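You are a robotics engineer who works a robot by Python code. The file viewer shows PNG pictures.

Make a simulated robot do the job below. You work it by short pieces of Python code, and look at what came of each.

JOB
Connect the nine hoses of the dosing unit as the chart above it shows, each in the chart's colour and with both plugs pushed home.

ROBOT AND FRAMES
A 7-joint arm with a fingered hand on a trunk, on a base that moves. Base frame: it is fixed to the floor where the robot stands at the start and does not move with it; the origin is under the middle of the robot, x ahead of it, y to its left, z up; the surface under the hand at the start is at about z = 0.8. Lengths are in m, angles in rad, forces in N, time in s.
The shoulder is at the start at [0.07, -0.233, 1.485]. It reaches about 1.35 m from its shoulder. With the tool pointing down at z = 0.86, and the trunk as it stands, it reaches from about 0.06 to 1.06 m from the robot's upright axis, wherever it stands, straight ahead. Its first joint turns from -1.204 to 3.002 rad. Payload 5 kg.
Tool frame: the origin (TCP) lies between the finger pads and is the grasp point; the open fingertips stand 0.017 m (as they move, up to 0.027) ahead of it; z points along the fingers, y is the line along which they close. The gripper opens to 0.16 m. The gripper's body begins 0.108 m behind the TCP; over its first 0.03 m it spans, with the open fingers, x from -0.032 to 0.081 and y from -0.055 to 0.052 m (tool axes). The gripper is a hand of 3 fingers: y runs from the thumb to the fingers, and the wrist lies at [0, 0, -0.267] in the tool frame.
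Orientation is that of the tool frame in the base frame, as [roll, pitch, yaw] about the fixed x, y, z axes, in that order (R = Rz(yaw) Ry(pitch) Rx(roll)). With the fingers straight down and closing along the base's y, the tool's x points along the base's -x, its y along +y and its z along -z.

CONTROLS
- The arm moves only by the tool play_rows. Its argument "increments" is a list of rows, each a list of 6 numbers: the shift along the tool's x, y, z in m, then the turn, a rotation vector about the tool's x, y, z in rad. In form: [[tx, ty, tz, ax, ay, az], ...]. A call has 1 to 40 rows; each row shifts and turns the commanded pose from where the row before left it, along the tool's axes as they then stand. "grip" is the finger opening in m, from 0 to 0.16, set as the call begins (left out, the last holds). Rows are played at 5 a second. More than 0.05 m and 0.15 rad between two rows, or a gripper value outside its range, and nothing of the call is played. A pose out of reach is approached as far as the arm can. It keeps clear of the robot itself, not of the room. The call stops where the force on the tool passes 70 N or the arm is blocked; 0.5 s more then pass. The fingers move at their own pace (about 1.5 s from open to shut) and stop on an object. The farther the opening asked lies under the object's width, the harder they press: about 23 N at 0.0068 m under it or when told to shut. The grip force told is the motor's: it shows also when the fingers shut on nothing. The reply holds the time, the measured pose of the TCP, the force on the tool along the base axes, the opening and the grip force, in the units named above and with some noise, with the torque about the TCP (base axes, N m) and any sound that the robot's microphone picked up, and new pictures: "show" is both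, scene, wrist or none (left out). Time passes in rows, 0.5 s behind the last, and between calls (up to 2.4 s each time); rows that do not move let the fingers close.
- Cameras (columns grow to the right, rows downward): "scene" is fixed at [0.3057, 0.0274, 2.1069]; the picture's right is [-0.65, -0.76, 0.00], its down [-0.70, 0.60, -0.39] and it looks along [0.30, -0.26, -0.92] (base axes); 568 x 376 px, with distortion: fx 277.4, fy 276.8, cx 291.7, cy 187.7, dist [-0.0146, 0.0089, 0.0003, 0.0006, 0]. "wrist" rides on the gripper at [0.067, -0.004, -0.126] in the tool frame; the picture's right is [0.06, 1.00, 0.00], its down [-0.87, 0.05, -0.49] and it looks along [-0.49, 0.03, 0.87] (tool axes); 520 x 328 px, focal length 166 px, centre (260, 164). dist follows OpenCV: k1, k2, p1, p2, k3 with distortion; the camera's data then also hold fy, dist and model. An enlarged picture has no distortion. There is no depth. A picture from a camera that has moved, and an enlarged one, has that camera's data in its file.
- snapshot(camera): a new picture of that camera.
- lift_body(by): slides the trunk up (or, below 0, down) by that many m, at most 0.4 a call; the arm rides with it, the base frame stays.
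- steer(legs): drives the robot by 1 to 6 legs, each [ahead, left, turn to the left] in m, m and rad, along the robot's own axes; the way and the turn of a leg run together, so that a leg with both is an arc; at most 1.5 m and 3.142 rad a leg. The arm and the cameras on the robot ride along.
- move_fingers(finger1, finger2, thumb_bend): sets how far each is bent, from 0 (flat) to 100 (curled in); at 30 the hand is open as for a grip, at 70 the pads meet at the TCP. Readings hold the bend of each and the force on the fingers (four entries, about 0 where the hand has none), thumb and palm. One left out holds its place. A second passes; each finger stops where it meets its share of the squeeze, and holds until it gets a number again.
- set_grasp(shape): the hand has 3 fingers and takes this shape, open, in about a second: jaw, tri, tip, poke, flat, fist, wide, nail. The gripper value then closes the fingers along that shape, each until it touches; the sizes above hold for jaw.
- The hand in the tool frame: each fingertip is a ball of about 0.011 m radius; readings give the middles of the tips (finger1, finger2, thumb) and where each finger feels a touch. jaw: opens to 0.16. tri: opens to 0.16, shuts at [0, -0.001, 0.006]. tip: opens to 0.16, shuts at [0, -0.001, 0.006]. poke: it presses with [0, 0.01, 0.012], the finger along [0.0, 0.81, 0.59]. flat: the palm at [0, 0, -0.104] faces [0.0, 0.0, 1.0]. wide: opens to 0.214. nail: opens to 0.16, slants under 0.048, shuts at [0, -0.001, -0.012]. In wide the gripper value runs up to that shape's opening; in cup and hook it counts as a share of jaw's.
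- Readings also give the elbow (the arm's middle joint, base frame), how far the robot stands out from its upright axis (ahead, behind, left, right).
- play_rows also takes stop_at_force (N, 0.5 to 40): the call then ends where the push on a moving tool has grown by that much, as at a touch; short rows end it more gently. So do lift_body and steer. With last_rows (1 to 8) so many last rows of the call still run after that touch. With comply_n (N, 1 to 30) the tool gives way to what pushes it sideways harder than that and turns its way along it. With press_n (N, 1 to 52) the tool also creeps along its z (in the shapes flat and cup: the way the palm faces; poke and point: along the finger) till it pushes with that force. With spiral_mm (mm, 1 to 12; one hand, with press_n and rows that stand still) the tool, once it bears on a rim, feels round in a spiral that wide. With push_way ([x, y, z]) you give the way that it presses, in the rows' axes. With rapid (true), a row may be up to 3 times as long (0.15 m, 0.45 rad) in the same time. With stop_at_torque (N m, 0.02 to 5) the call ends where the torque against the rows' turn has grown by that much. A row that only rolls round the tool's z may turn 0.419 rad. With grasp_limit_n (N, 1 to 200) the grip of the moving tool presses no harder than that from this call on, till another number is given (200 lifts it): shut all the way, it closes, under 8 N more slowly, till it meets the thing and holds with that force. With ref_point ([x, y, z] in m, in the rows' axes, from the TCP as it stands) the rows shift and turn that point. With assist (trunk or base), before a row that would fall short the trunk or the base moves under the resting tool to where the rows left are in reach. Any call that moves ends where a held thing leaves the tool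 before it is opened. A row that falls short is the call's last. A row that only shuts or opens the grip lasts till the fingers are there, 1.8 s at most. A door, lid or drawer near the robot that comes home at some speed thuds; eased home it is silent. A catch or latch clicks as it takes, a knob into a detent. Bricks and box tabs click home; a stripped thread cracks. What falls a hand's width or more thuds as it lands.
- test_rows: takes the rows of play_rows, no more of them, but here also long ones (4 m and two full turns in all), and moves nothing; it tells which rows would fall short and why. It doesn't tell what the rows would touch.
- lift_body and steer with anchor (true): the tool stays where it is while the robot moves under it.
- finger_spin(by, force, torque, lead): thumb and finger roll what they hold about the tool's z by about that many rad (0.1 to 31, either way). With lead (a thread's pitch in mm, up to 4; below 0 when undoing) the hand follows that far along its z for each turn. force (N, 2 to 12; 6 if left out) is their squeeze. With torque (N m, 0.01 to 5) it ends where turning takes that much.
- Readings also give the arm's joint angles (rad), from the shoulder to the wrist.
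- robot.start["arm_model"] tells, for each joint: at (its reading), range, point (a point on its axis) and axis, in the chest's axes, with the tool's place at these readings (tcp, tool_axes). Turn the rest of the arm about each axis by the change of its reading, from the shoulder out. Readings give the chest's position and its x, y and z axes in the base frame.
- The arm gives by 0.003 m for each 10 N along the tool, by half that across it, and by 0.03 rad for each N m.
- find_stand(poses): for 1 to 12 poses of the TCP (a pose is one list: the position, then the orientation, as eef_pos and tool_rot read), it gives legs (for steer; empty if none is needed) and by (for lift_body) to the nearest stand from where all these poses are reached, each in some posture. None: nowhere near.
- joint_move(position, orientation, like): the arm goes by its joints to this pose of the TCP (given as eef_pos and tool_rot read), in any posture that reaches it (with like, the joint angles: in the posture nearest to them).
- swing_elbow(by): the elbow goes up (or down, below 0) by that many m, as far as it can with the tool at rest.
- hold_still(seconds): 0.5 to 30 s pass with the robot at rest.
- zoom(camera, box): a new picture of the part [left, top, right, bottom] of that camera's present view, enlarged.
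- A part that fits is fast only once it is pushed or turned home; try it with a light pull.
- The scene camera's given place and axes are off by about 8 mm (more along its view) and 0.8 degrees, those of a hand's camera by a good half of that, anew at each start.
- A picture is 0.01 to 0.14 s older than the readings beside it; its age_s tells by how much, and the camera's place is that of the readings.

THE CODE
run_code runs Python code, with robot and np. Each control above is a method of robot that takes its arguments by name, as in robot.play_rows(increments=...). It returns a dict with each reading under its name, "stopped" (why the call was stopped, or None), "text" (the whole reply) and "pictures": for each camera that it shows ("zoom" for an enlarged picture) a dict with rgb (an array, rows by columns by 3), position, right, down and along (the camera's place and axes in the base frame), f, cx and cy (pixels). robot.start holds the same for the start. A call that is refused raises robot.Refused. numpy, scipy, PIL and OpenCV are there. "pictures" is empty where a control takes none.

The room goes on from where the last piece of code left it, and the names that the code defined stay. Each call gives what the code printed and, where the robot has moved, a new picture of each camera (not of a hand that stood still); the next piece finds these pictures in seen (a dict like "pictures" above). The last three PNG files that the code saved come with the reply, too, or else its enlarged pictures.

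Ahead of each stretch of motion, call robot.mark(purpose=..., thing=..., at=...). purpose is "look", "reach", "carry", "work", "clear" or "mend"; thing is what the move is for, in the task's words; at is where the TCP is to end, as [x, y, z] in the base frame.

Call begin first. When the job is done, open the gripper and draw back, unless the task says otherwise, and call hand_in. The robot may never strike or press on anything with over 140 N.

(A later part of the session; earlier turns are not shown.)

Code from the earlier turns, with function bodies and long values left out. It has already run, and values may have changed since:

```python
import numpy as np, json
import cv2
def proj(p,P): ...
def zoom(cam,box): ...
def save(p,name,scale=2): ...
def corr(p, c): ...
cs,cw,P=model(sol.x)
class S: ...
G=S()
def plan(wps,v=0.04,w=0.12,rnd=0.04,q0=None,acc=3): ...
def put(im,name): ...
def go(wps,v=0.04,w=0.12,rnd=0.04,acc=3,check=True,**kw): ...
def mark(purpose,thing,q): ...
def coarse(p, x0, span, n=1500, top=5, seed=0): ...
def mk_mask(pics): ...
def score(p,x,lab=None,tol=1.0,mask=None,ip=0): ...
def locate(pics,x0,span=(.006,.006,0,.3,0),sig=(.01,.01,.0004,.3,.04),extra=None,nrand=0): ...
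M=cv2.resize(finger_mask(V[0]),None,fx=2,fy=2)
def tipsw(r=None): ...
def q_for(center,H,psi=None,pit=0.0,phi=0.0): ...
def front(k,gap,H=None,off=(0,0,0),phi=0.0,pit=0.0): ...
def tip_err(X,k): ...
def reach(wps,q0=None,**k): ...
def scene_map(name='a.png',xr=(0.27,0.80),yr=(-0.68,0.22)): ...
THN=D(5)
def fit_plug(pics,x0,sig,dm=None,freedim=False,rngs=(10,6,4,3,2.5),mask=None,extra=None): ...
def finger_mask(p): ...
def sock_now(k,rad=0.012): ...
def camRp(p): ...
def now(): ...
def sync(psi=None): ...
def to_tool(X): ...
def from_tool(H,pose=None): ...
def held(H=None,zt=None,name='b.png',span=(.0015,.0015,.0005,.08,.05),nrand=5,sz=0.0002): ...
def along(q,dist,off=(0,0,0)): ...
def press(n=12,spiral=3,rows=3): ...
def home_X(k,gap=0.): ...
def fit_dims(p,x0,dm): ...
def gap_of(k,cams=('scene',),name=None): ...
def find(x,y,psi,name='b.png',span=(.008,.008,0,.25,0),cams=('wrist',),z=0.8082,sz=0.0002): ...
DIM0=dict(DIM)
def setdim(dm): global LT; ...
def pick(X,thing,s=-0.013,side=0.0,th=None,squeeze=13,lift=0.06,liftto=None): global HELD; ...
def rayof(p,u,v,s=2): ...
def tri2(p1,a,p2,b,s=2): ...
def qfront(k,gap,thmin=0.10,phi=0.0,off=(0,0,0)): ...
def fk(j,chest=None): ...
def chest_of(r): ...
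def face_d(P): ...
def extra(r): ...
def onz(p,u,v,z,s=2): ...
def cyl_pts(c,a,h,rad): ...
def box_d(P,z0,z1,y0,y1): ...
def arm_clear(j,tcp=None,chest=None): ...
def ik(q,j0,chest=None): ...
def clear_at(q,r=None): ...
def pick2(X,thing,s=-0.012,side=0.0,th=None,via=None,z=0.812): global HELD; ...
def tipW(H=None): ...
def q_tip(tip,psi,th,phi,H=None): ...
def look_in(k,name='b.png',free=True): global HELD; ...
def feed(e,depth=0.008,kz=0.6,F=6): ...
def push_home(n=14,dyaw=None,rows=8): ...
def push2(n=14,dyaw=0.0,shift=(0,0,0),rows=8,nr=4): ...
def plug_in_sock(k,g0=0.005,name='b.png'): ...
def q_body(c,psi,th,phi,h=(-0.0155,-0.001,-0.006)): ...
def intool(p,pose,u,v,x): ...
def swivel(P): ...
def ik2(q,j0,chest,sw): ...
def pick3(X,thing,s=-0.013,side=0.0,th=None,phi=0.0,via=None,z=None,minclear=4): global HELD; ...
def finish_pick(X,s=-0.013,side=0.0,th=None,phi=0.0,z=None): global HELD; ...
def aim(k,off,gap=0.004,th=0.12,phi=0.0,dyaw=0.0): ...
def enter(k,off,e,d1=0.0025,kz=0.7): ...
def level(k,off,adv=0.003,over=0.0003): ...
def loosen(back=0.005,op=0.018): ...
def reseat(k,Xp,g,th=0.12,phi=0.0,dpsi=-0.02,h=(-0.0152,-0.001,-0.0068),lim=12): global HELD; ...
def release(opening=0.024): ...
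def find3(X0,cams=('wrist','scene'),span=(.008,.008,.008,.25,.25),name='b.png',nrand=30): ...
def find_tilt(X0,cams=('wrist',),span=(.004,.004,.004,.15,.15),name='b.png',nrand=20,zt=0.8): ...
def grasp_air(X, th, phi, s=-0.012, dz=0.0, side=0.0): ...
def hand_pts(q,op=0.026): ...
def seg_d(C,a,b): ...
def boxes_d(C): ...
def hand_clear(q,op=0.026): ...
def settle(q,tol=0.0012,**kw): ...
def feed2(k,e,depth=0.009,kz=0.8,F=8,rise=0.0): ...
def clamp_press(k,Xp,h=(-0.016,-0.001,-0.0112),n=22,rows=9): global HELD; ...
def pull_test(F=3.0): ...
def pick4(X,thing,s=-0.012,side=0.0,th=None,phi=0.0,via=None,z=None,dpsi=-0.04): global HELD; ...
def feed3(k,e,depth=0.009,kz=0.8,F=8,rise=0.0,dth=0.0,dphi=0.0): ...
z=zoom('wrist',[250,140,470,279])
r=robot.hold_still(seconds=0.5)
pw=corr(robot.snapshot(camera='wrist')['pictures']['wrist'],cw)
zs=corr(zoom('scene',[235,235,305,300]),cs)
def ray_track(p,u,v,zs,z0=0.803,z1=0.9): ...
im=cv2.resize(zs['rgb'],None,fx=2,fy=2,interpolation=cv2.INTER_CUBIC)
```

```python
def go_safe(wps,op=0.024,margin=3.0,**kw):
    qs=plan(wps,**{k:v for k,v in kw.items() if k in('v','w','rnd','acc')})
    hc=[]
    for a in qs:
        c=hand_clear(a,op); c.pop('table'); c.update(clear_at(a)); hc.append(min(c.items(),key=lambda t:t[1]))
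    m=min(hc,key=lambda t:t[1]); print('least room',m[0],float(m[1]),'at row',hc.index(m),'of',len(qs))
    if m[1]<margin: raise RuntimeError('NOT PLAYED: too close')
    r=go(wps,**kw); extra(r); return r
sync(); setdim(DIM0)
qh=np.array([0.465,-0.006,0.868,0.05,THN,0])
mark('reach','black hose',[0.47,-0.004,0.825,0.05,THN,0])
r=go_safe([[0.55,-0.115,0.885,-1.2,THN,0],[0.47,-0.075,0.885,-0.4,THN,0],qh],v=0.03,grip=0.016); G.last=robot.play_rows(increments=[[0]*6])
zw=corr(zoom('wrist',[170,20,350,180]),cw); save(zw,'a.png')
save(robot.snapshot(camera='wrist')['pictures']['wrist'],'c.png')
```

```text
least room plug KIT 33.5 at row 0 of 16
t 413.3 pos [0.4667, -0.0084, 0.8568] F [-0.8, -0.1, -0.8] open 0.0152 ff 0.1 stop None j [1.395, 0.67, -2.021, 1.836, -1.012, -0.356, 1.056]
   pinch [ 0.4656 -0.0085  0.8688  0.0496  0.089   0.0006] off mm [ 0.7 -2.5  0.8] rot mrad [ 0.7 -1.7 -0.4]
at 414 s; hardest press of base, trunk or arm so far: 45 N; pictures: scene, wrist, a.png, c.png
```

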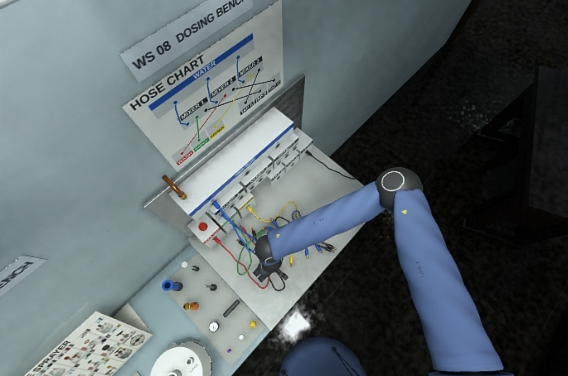

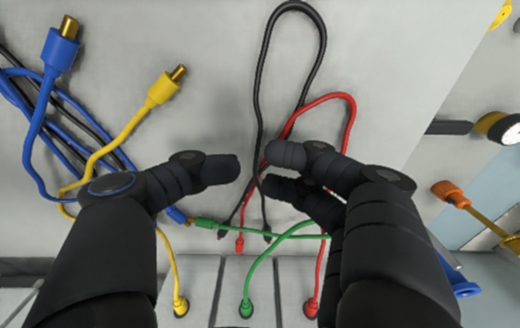

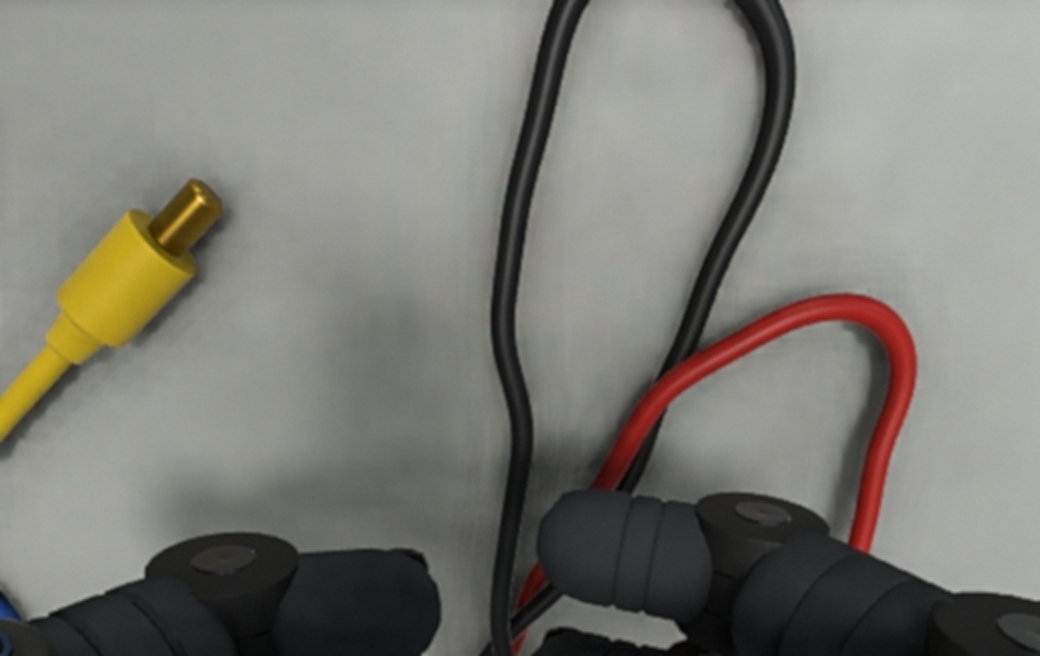

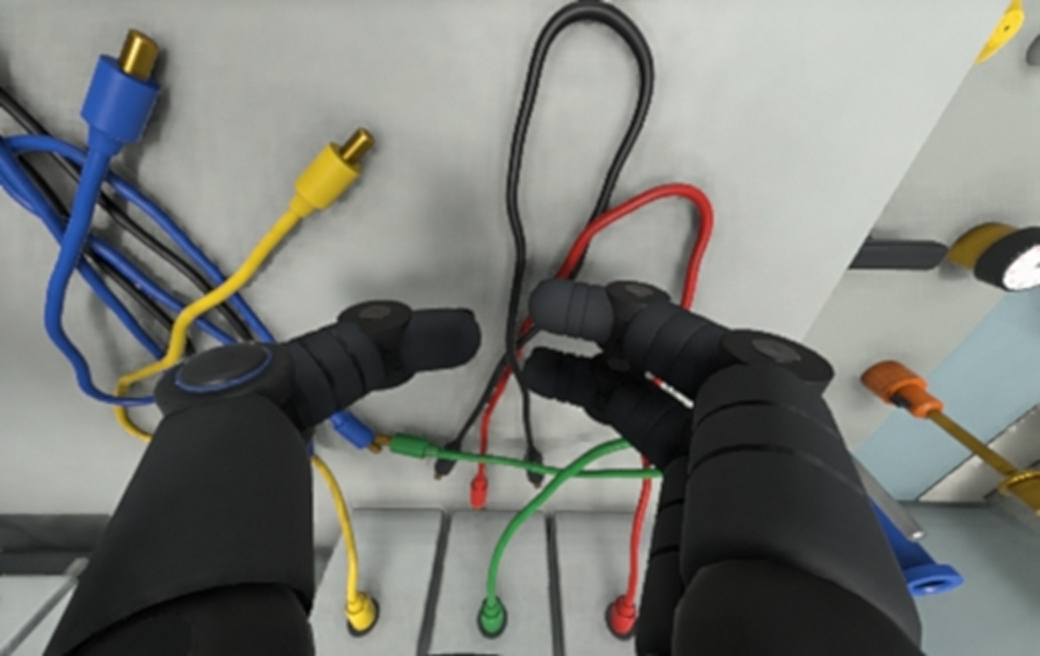

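```python
def tri_curve(p1,pts1,p2,pts2,zr=(0.8,0.9)):
    c2=np.array(pts2,float); dense=np.concatenate([np.linspace(a,b,40) for a,b in zip(c2[:-1],c2[1:])]); out=[]
    for (u,v) in pts1:
        o,d=rayof(p1,u,v); zs_=np.arange(zr[0],zr[1],0.0005); Ps=o+np.outer((zs_-o[2])/d[2],d)
        m=np.array([proj(p2,P) for P in Ps]); m=(m+.5)*2-.5; e=np.linalg.norm(m[:,None]-dense[None],axis=2).min(1); i=e.argmin(); out.append(Ps[i]); print(Ps[i].round(4),round(e[i],1))
    return np.array(out)
Bc=tri_curve(zw,[(505,260),(505,330),(520,410),(517,480),(508,560),(502,620)],pw,[(5,42),(30,38),(65,22),(100,20),(160,27),(210,33),(255,29),(300,12),(330,0)])
```

```text
[ 0.4149 -0.0119  0.806 ] 7.0
[ 0.4272 -0.0104  0.816 ] 1.1
[ 0.4449 -0.0051  0.8155] 0.3
[ 0.458  -0.0043  0.8255] 0.6
[ 0.4727 -0.0047  0.8375] 0.1
[ 0.4844 -0.0047  0.845 ] 0.2
at 414 s; hardest press of base, trunk or arm so far: 45 N; pictures: none, as the robot has not moved
```

```python
def hose_width(p,u,v,s=2,half=14):
    # u,v in the doubled picture; returns centre and width (px of p) across the hose
    im=p['rgb'].astype(np.float32); c=np.array([(u+.5)/s-.5,(v+.5)/s-.5]); best=None
    for a in np.linspace(0,np.pi,36,endpoint=False):
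        n=np.array([np.cos(a),np.sin(a)]); t=np.array([-n[1],n[0]]); ss=np.arange(-half,half+.01,0.1)
        pr=np.mean([cv2.remap(im,(c[0]+n[0]*ss+t[0]*k).astype(np.float32)[None],(c[1]+n[1]*ss+t[1]*k).astype(np.float32)[None],cv2.INTER_LINEAR)[0] for k in(-3,-1.5,0,1.5,3)],0)
        g=np.linalg.norm(np.gradient(cv2.GaussianBlur(pr,(1,15),0),axis=0),axis=1); m=len(ss)//2
        i=g[:m-12].argmax(); j=m+12+g[m+12:].argmax(); sc=g[i]+g[j]
        if best is None or sc>best[0]: best=(sc,c+n*(ss[i]+ss[j])/2,n,ss[j]-ss[i])
    return best[1:]
def hose_pt(p,u,v,dia=0.006,z=None,half=14):
    c,n,w=hose_width(p,u,v,half=half); o,d1=rayof(p,*(c-n*w/2),1); _,d2=rayof(p,*(c+n*w/2),1); _,d=rayof(p,*c,1)
    t=np.array([-n[1],n[0]]); _,dt=rayof(p,*(c+t*3),1); N=np.cross(d,dt); N/=np.linalg.norm(N); ang=abs((d2-d1)@N)
    if z is not None: return ang*(z-o[2])/d[2]
    return o+d*dia/ang
print('A on mat dia',[round(hose_pt(zw,u,v,z=0.803)*1000,2) for u,v in[(760,170),(728,240),(700,305)]])
print('red',[round(hose_pt(zw,u,v,z=0.803)*1000,2) for u,v in[(890,440),(872,500)]])
for u,v in[(535,130),(505,260),(505,330),(520,410),(517,480),(508,560),(502,610)]: print(hose_pt(zw,u,v).round(4))
```

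```text
A on mat dia [np.float64(5.54), np.float64(5.47), np.float64(5.54)]
red [np.float64(2.9), np.float64(5.96)]
[ 0.3906 -0.0081  0.7915]
[ 0.4165 -0.0112  0.7954]
[ 0.432  -0.011   0.7968]
[ 0.4522 -0.0046  0.7947]
[ 0.475  -0.0027  0.7893]
[ 0.502  -0.0038  0.7901]
[ 0.525  -0.0035  0.7855]
at 414 s; hardest press of base, trunk or arm so far: 45 N; pictures: none, as the robot has not moved
```

```python
sync()
qg=np.array([0.456,-0.005,0.817,0.1,0.0,0.05])
r=go([qg+[0,0,0.02,0,0,0],qg],v=0.012,rnd=0.01,acc=2,check=False,stop_at_force=4); settle(qg)
r=robot.play_rows(increments=[[0]*6],grip=0.0,grasp_limit_n=10); G.last=r; tipsw()
z=zoom('wrist',[170,90,350,204]); save(z,'a.png')
mark('carry','black hose',[0.47,-0.42,0.815,0,THN,0]); sync()
r=go([G.q+[-0.004,-0.004,0.035,0,0,-0.05]],v=0.012,check=False); tipsw()
save(robot.snapshot(camera='wrist')['pictures']['wrist'],'c.png')
```

```text
t 416.1 pos [0.4576, -0.0025, 0.8042] F [0.2, -0.5, 1.3] open 0.0153 ff 0.0 stop None j [1.328, 0.641, -2.03, 1.724, -0.958, -0.26, 0.935]
   pinch [ 0.4576 -0.003   0.8162  0.0967  0.003   0.0446] off mm [ 1.7  1.9 -0.8] rot mrad [-5.1 -3.5 -3.4]
settled, off [-0.8 -2.4 -0.4]
  F [0.1, 0.9, 2.8] forces [0.0, 0.0, 0.0] ff 10.3 tips [[0.0153, 0.008, -0.0111], [-0.0152, 0.0096, -0.0113], [-0.0003, -0.0122, -0.0127]] 
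  world [[0.4411, -0.0001, 0.8162], [0.4713, 0.0044, 0.8166], [0.4586, -0.0188, 0.8169]] touch [] t 418.1
t 419.6 pos [0.4528, -0.0113, 0.8387] F [-0.7, -0.5, -0.8] open 0.0 ff 9.6 stop None j [1.379, 0.642, -2.035, 1.78, -1.035, -0.272, 0.995]
   pinch [ 0.4528 -0.0112  0.8507  0.1016 -0.001  -0.0046] off mm [ 1.4  0.1 -0.8] rot mrad [-0.   4.   3.2]
  F [-0.7, -0.5, -0.8] forces [0.0, 0.0, 0.0] ff 9.6 tips [[0.0147, 0.0067, -0.0114], [-0.0148, 0.0088, -0.0112], [-0.0001, -0.0115, -0.0132]] 
  world [[0.4375, -0.0061, 0.8501], [0.4666, -0.001, 0.8498], [0.4541, -0.0227, 0.852]] touch [] t 419.6
at 420 s; hardest press of base, trunk or arm so far: 45 N; pictures: scene, wrist, a.png, c.png
```

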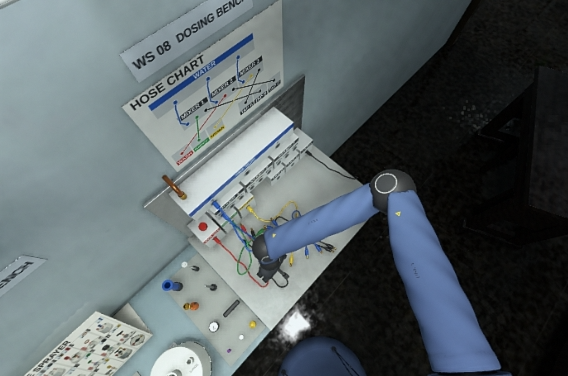

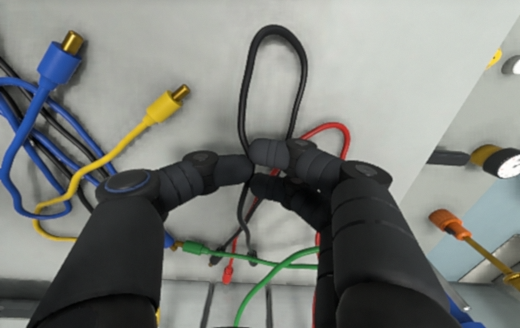

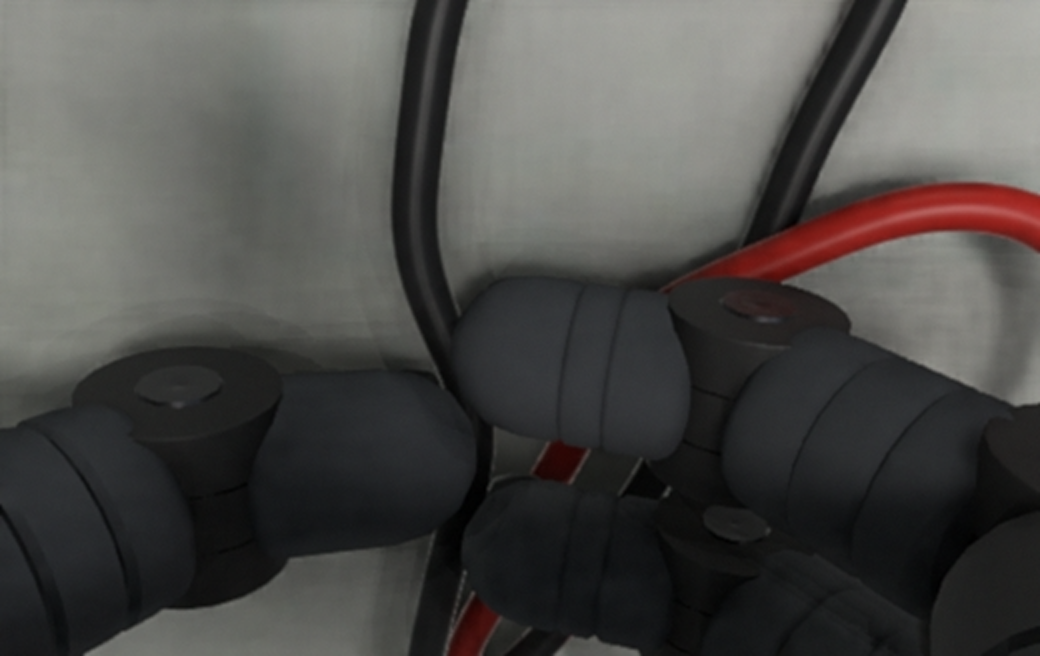

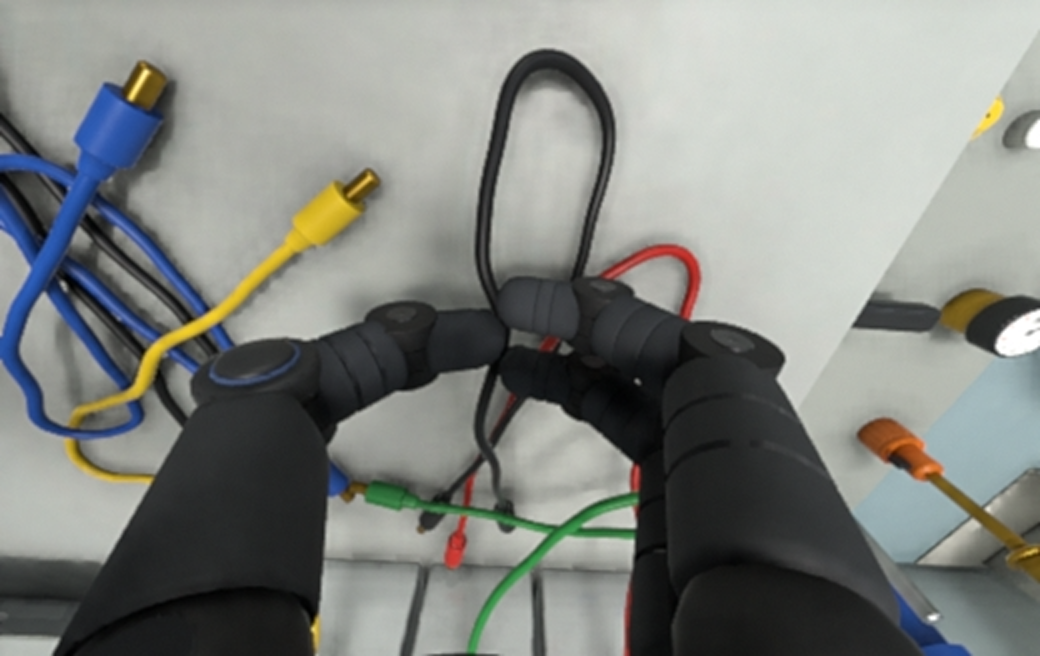

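```python
sync()
r=go([[0.43,-0.04,0.89,0.2,0,0],[0.42,-0.10,0.95,0.3,0,0]],v=0.016,check=True); tipsw()
save(robot.snapshot(camera='wrist')['pictures']['wrist'],'c.png')
scene_map('a.png')
```

```text
t 422.3 pos [0.4209, -0.0999, 0.9351] F [-0.1, 0.0, -0.3] open 0.0 ff 9.7 stop None j [1.529, 0.848, -2.054, 1.976, -1.103, -0.225, 0.777]
   pinch [ 0.4209 -0.0999  0.9471  0.3006 -0.001   0.0016] off mm [ 0.9  0.1 -2.9] rot mrad [1.2 1.4 0.6]
  F [-0.1, 0.0, -0.3] forces [0.1, 0.0, 0.0] ff 9.7 tips [[0.0147, 0.0067, -0.0114], [-0.0148, 0.0088, -0.0112], [-0.0001, -0.0115, -0.0132]] 
  world [[0.4049, -0.0979, 0.9465], [0.4324, -0.0871, 0.9463], [0.4244, -0.1109, 0.9483]] touch [] t 422.3
at 422 s; hardest press of base, trunk or arm so far: 45 N; pictures: scene, wrist, c.png, a.png
```

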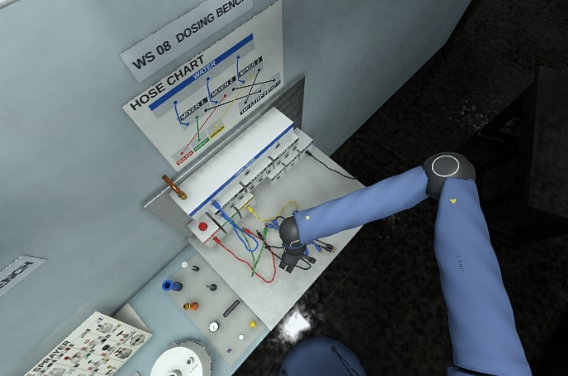

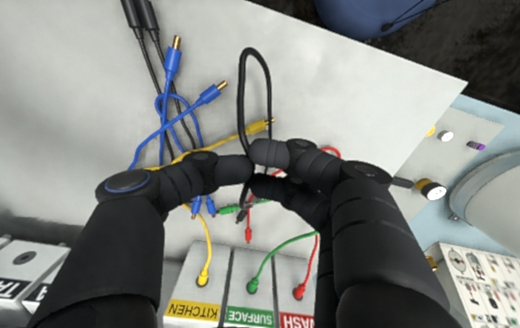

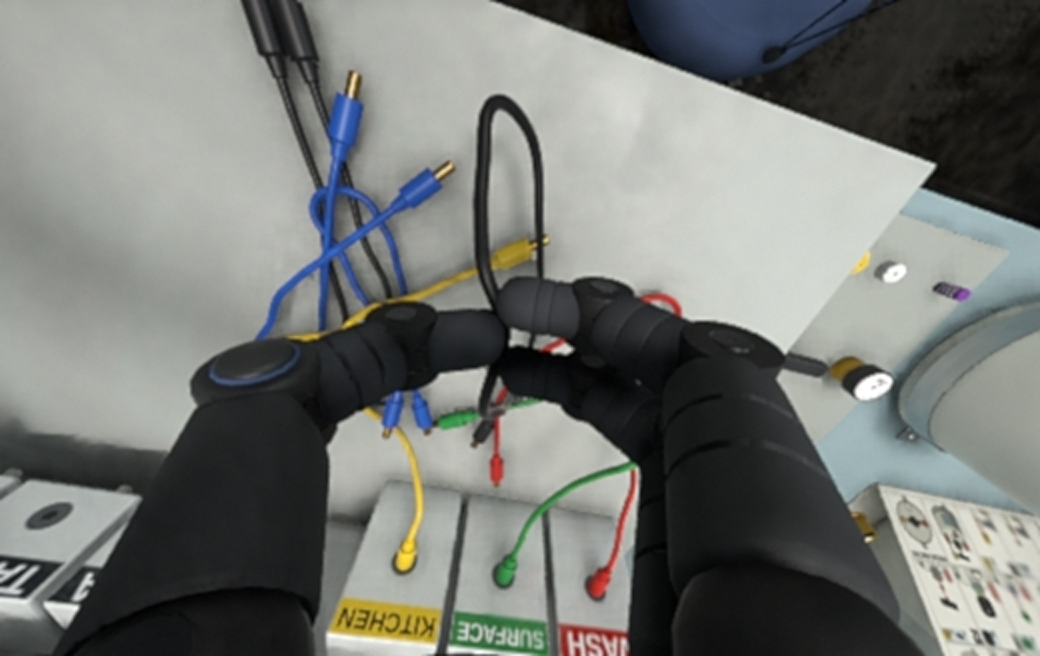

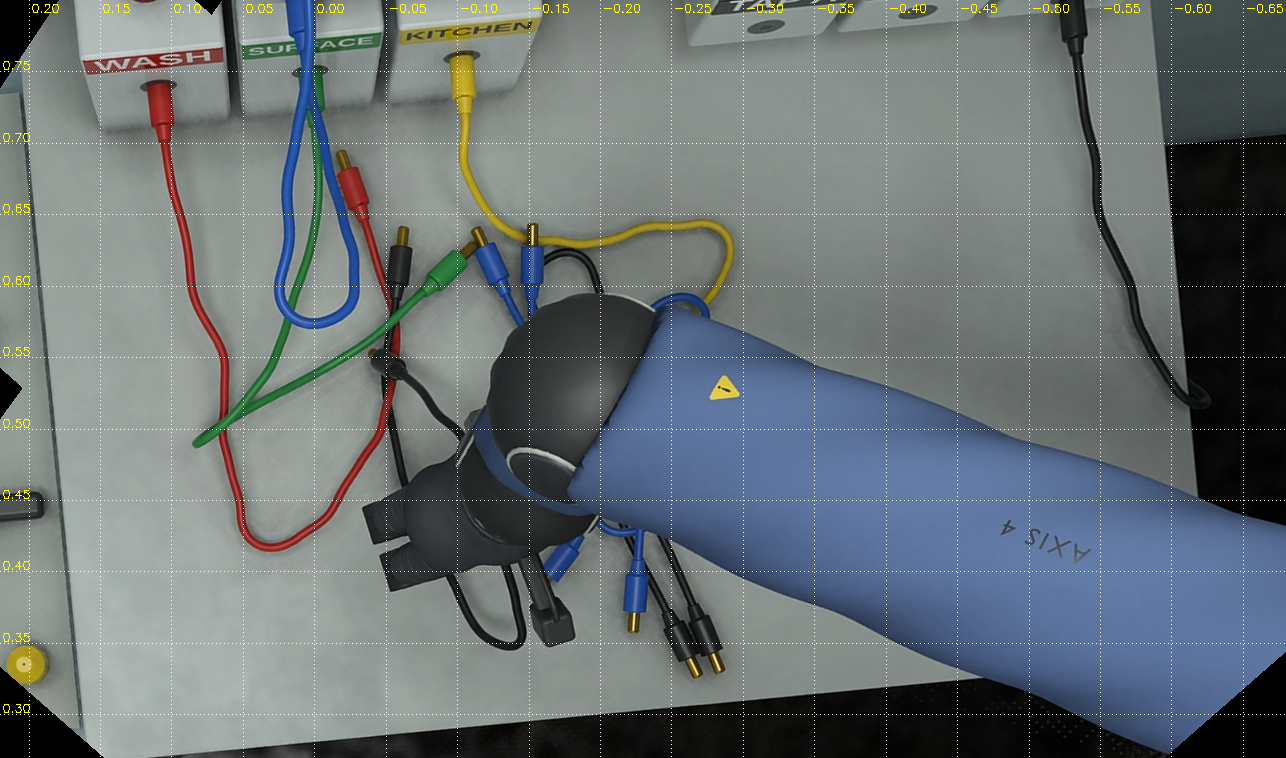

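```python
sync()
r=go([[0.40,-0.15,1.03,0.4,0,0],[0.41,-0.20,1.15,0.5,0,0]],v=0.018,check=True); tipsw()
save(robot.snapshot(camera='wrist')['pictures']['wrist'],'c.png')
scene_map('a.png')
```

```text
t 426.4 pos [0.4107, -0.1998, 1.1377] F [0.0, -0.1, -0.3] open 0.0 ff 9.9 stop None j [1.918, 1.077, -2.077, 2.126, -1.319, 0.031, 0.51]
   pinch [ 0.4107 -0.1998  1.1497  0.4956 -0.002   0.0016] off mm [ 0.7  0.2 -0.3] rot mrad [ 0.4  2.5 -4.4]
  F [0.0, -0.1, -0.3] forces [0.0, 0.1, 0.0] ff 9.9 tips [[0.0147, 0.0067, -0.0114], [-0.0148, 0.0088, -0.0112], [-0.0001, -0.0115, -0.0132]] 
  world [[0.3946, -0.2009, 1.1491], [0.4196, -0.185, 1.1489], [0.4163, -0.2099, 1.1509]] touch [] t 426.4
at 426 s; hardest press of base, trunk or arm so far: 45 N; pictures: scene, wrist, c.png, a.png
```

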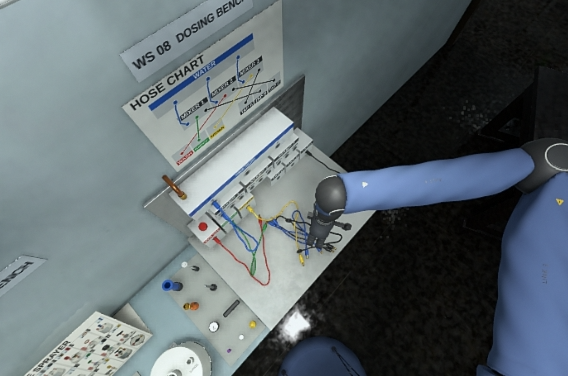

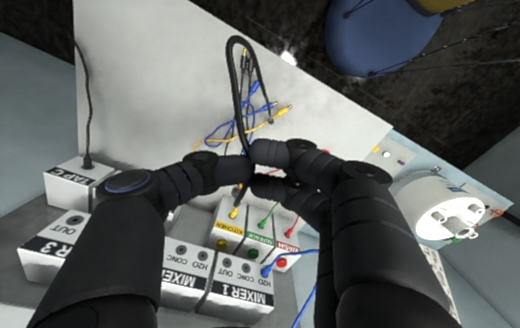

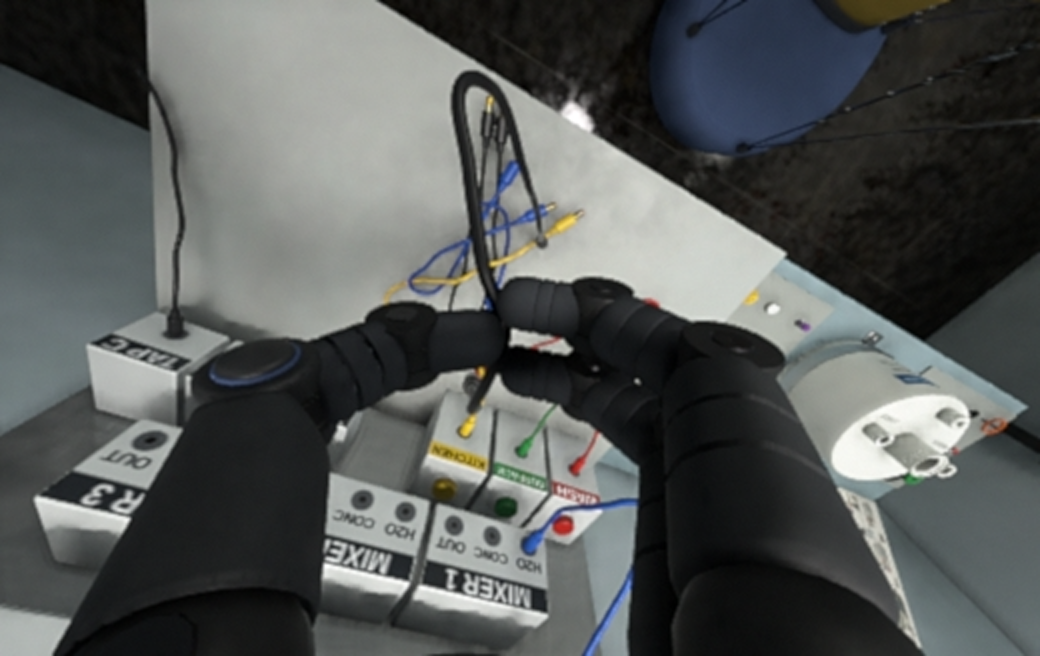

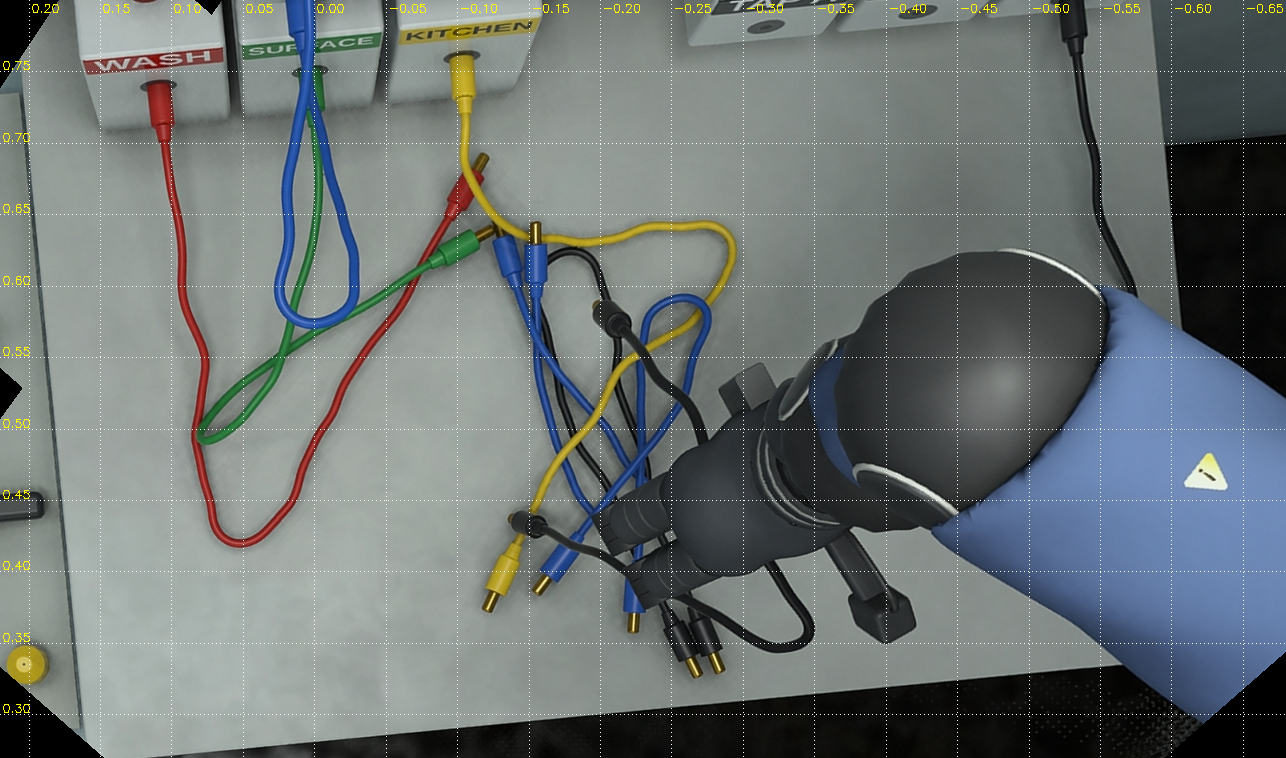

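```python
sync()
qd=np.array([0.495,-0.445,0.816,0.05,0.03,0])
r=go([[0.48,-0.34,1.14,0.45,0,0],[0.495,-0.385,1.02,0.35,0,0],[0.495,-0.44,0.87,0.1,0.03,0],qd],v=0.024,rnd=0.04); tipsw()
r=robot.play_rows(increments=[[0]*6],grip=0.026); G.last=r
save(robot.snapshot(camera='wrist')['pictures']['wrist'],'c.png')
scene_map('a.png')
```

```text
t 431.6 pos [0.4986, -0.4439, 0.8011] F [0.3, 0.0, 0.9] open 0.0 ff 9.9 stop None j [1.403, 1.033, -2.166, 1.379, -0.791, 0.023, 0.332]
   pinch [ 0.4981 -0.4439  0.8131  0.0515  0.039  -0.0036] off mm [ 3.2  1.1 -2.9] rot mrad [-3.1 -9.2  1.5]
  F [0.3, 0.0, 0.9] forces [0.1, 0.0, 0.0] ff 9.9 tips [[0.0147, 0.0067, -0.0114], [-0.0148, 0.0088, -0.0112], [-0.0001, -0.0115, -0.0132]] 
  world [[0.4831, -0.4379, 0.8119], [0.5125, -0.4343, 0.8128], [0.4988, -0.4554, 0.8143]] touch [] t 431.6
at 433 s; hardest press of base, trunk or arm so far: 45 N; pictures: scene, wrist, c.png, a.png
```

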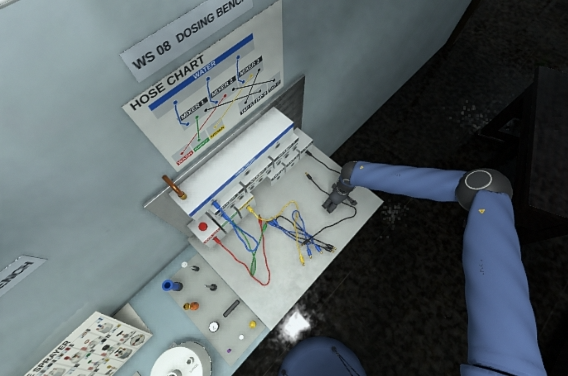

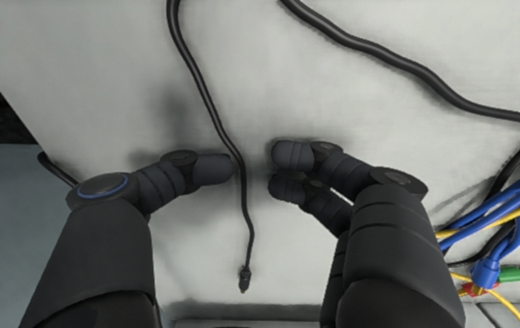

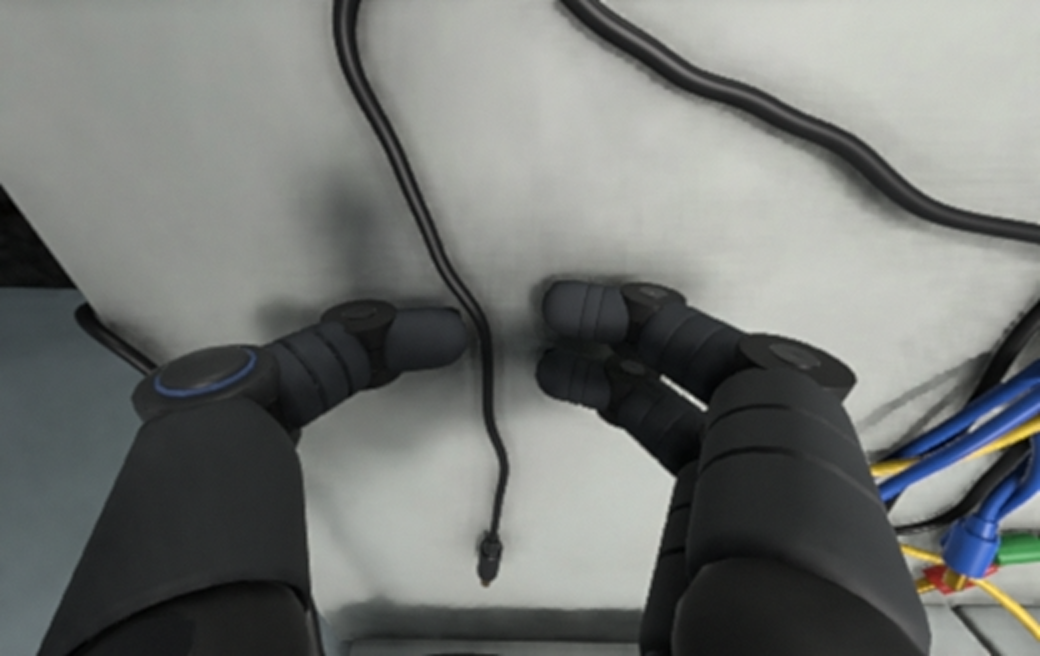

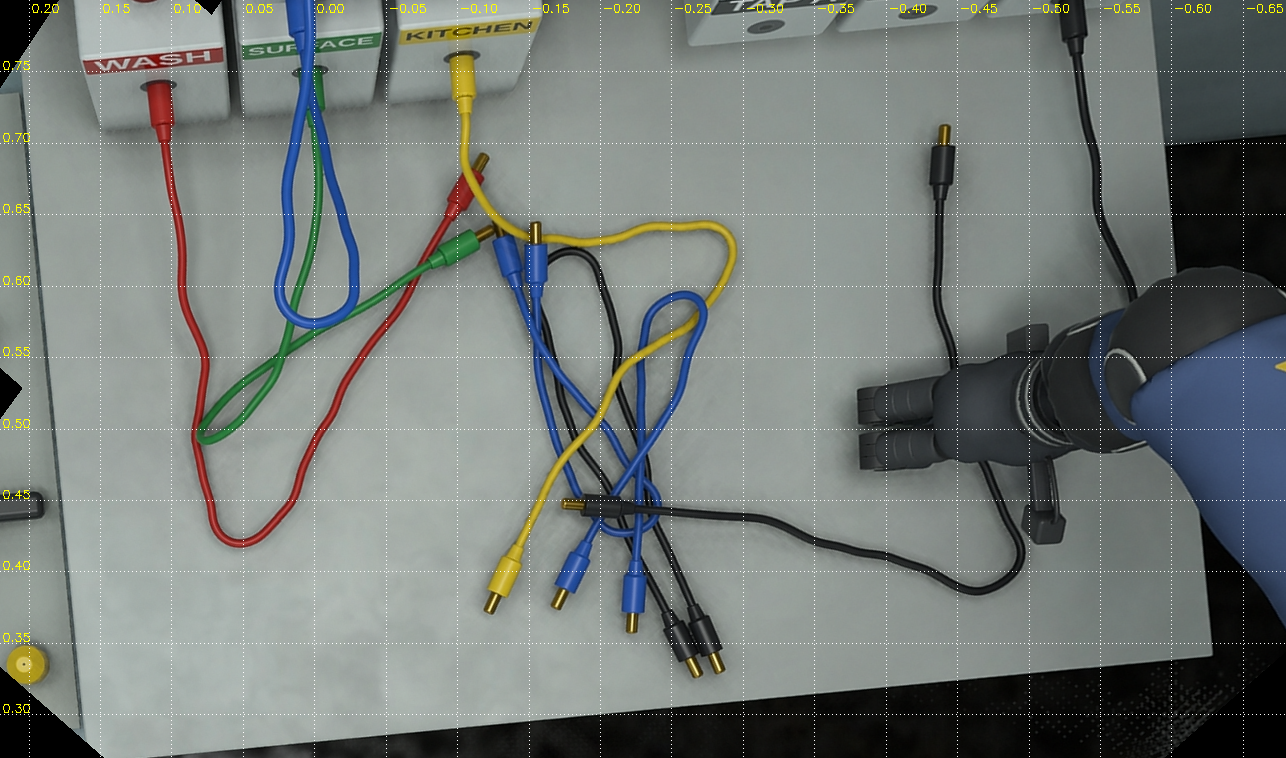

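```python
sync()
qh=np.array([0.655,-0.44,0.862,0.0,THN,0]); mark('reach','black hose plug',[0.673,-0.44,0.813,0,THN,0])
r=go_safe([[0.51,-0.447,0.85,0.03,THN,0],qh],v=0.03); G.last=robot.play_rows(increments=[[0]*6])
X,s=find(0.685,-0.44,0.0,name='a.png')
if s>0.8: pick4(X,'black hose plug')
```

```text
least room plug TC 65.6 at row 7 of 8
t 435.0 pos [0.6559, -0.4417, 0.8478] F [0.5, 0.7, 0.0] open 0.0257 ff 0.0 stop None j [1.426, 0.829, -2.126, 1.038, -0.853, 0.199, 0.328]
   pinch [ 0.6549 -0.4417  0.8598 -0.0034  0.084   0.0026] off mm [-0.1 -1.7 -2.2] rot mrad [ 2.6  3.3 -3.4]
plug [ 0.6838 -0.4372  0.8081 -0.0327  0.1646] score 0.82
{'j5': 75.4, 'fore': 95.7, 'l56': 70.5, 'j6': 61.2, 'l7': 69.9, 'unit': 57.6, 'rods': 591.5, 'plug TC': 49.3}
t 436.4 pos [0.6756, -0.438, 0.8147] F [0.8, 0.0, 0.9] open 0.0257 ff 0.0 stop None j [1.36, 0.764, -2.101, 0.918, -0.833, 0.22, 0.367]
   pinch [ 0.6745 -0.4379  0.8267 -0.0667  0.09   -0.0016] off mm [ 2.7 -1.1 -1.3] rot mrad [-1.8 -2.6  5.9]
t 438.0 pos [0.6733, -0.4342, 0.8001] F [0.0, 0.9, 2.2] open 0.0265 ff 0.0 stop stopped in row 5: the force on the tool changed by as much as was asked; the commanded pose now lies on the row's line, as far along as the tool got j [1.333, 0.752, -2.091, 0.897, -0.822, 0.222, 0.37]
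   pinch [ 0.6723 -0.4341  0.8121 -0.0755  0.087   0.0016] off mm [0. 0. 0.] rot mrad [0. 0. 0.]
before closing [-13.   -1.   -5.2]
  F [-0.3, -1.1, 2.4] forces [3.5, 2.2, 4.6] ff 4.8 tips [[0.0142, 0.0094, -0.0132], [-0.0153, 0.0162, -0.0122], [0.0, -0.0191, -0.0131]] 
  world [[0.6583, -0.426, 0.8102], [0.6883, -0.4214, 0.8118], [0.6703, -0.4555, 0.8113]] touch [[0.658, -0.4294, 0.8022], [0.6875, -0.4297, 0.8106], [0.6703, -0.446, 0.809]] t 440.1
held [ 0.684  -0.4363  0.8085  0.0434  0.1281] score 0.79 in tool mm [-12.8  -0.3  -7.9] [-0.992  0.117 -0.04 ]
at 440 s; hardest press of base, trunk or arm so far: 45 N; pictures: scene, wrist, a.png, b.png
```

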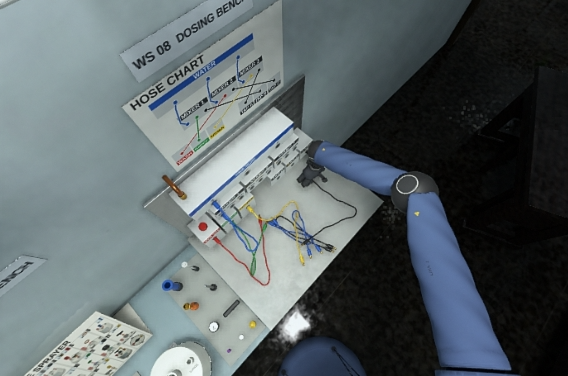

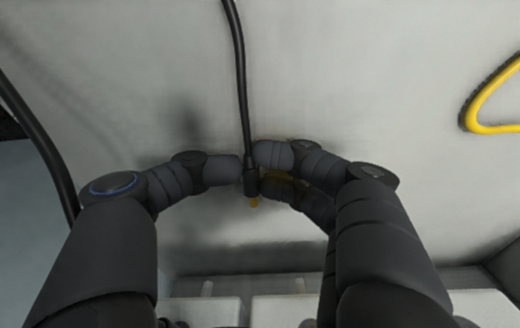

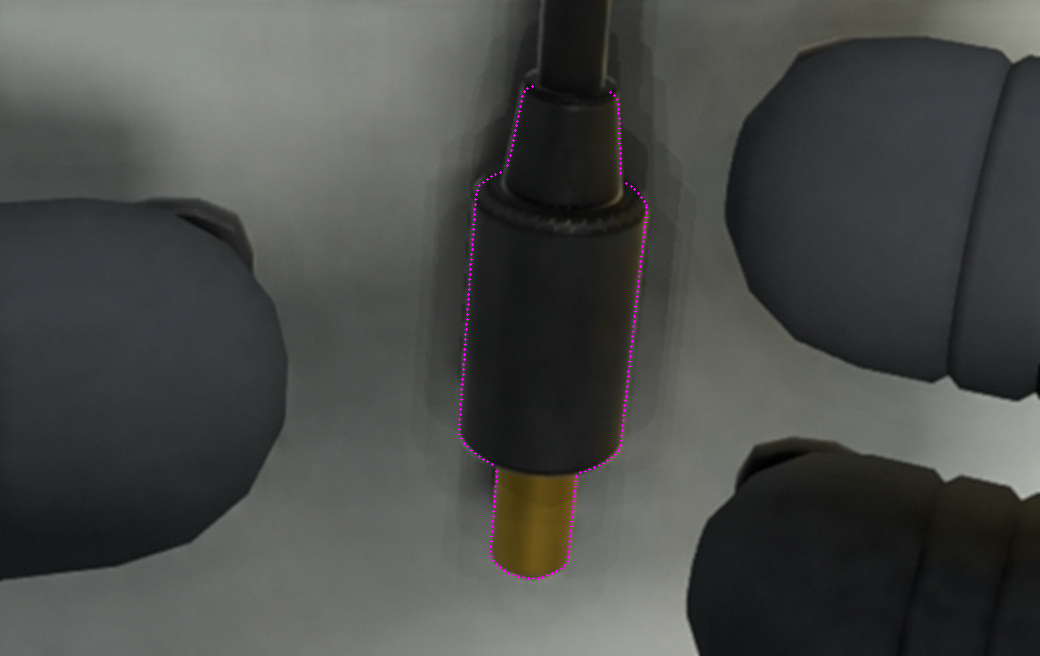

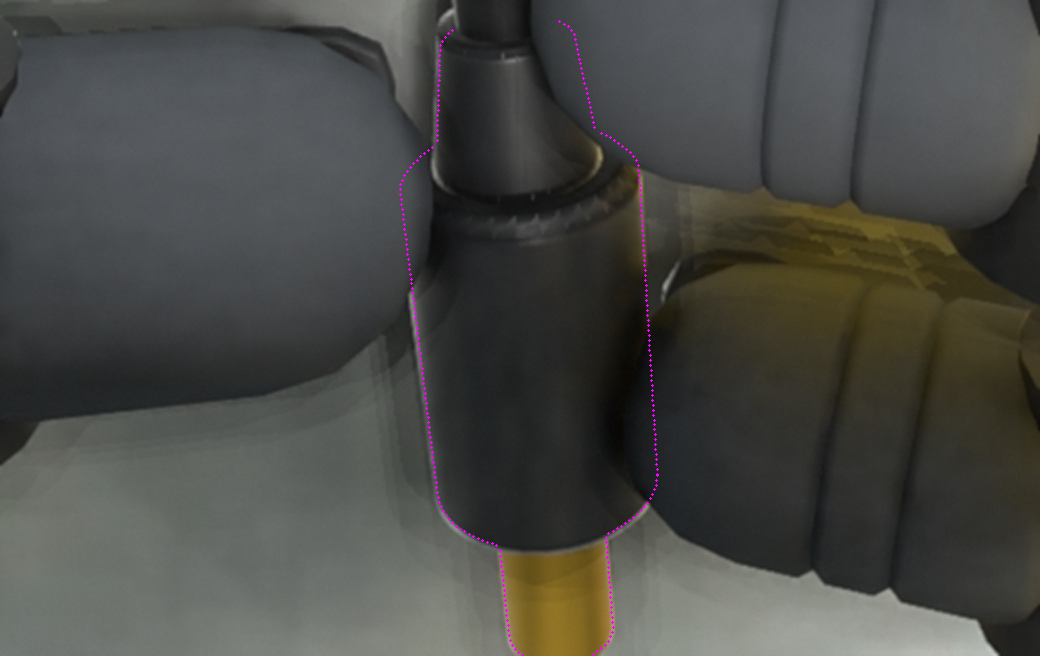

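```python
k='TB'; sync(); HELD=(np.array([-0.0135,-0.0005,-0.0063]),np.array([-0.992,0.117,0.04])/np.linalg.norm([-0.992,0.117,0.04]))
qf=qfront(k,0.02,thmin=0.12); print(qf.round(3),hand_clear(along(qf,0.034),0.012),clear_at(along(qf,0.034)))
mark('carry','black hose plug to TAP B',along(qf,0.02))
r=go([G.q+[0,0,0.012,0,0,0]],v=0.005,acc=2,grip=0.0,grasp_limit_n=13); tipsw()
r=go_safe([[0.675,-0.415,0.875,-0.04,0.11,0],qf],op=0.012,v=0.022,rnd=0.02); G.last=robot.play_rows(increments=[[0]*6])
OFF,e,inl=look_in(k)
HELD,sc=held(name='a.png',sz=0.0007)
```

```text
[ 0.701 -0.398  0.89  -0.022  0.121  0.   ] {'unit': -4.6, 'table': 76.4, 'rods': 555.0, 'plug TC': 38.5} {'j5': np.float64(20.5), 'fore': np.float64(63.7), 'l56': np.float64(14.7), 'j6': np.float64(3.8), 'l7': np.float64(5.3)}
t 441.2 pos [0.6749, -0.435, 0.8091] F [1.1, -0.1, 0.1] open 0.007 ff 13.4 stop None j [1.346, 0.763, -2.087, 0.916, -0.833, 0.211, 0.37]
   pinch [ 0.6738 -0.4349  0.8211 -0.0755  0.088   0.0006] off mm [ 2.9  0.1 -2.4] rot mrad [-0.5  0.4 -0.6]
  F [1.1, -0.1, 0.1] forces [4.0, 5.6, 11.0] ff 13.4 tips [[0.0154, 0.0099, -0.0121], [-0.0153, 0.0162, -0.0122], [-0.0004, -0.0166, -0.0125]] 
  world [[0.6593, -0.4239, 0.8198], [0.6903, -0.4199, 0.8226], [0.6729, -0.4515, 0.8216]] touch [[0.6624, -0.4327, 0.8167], [0.6901, -0.4276, 0.8215], [0.6738, -0.4429, 0.8207]] t 441.2
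least room unit 29.4 at row 5 of 6
t 442.9 pos [0.705, -0.3991, 0.8748] F [0.7, 0.5, 0.0] open 0.007 ff 13.0 stop None j [1.435, 0.771, -2.061, 1.004, -0.902, 0.173, 0.358]
   pinch [ 0.7037 -0.3991  0.8867 -0.0254  0.112   0.0016] off mm [ 2.7 -1.3 -3. ] rot mrad [ 1.8  8.5 -3. ]
held [ 0.7173 -0.3989  0.8845  0.0638  0.1693] score 0.86 in tool mm [-14.    0.1  -6.7] [-0.995  0.084 -0.052]
tip rel socket mm: in -17.9 left -1.4 up 1.2 | yaw -0.031 pitch 0.169
socket seen: left 1.0 up -0.0  r 12.2 inl 0.92
  tip rel SEEN socket: in -17.9 left -2.4 up 1.2
held [ 0.717  -0.3989  0.8847  0.0699  0.2017] score 0.90 in tool mm [-13.6   0.   -6.9] [-0.992  0.089 -0.084]
at 443 s; hardest press of base, trunk or arm so far: 45 N; pictures: scene, wrist, b.png, a.png
```

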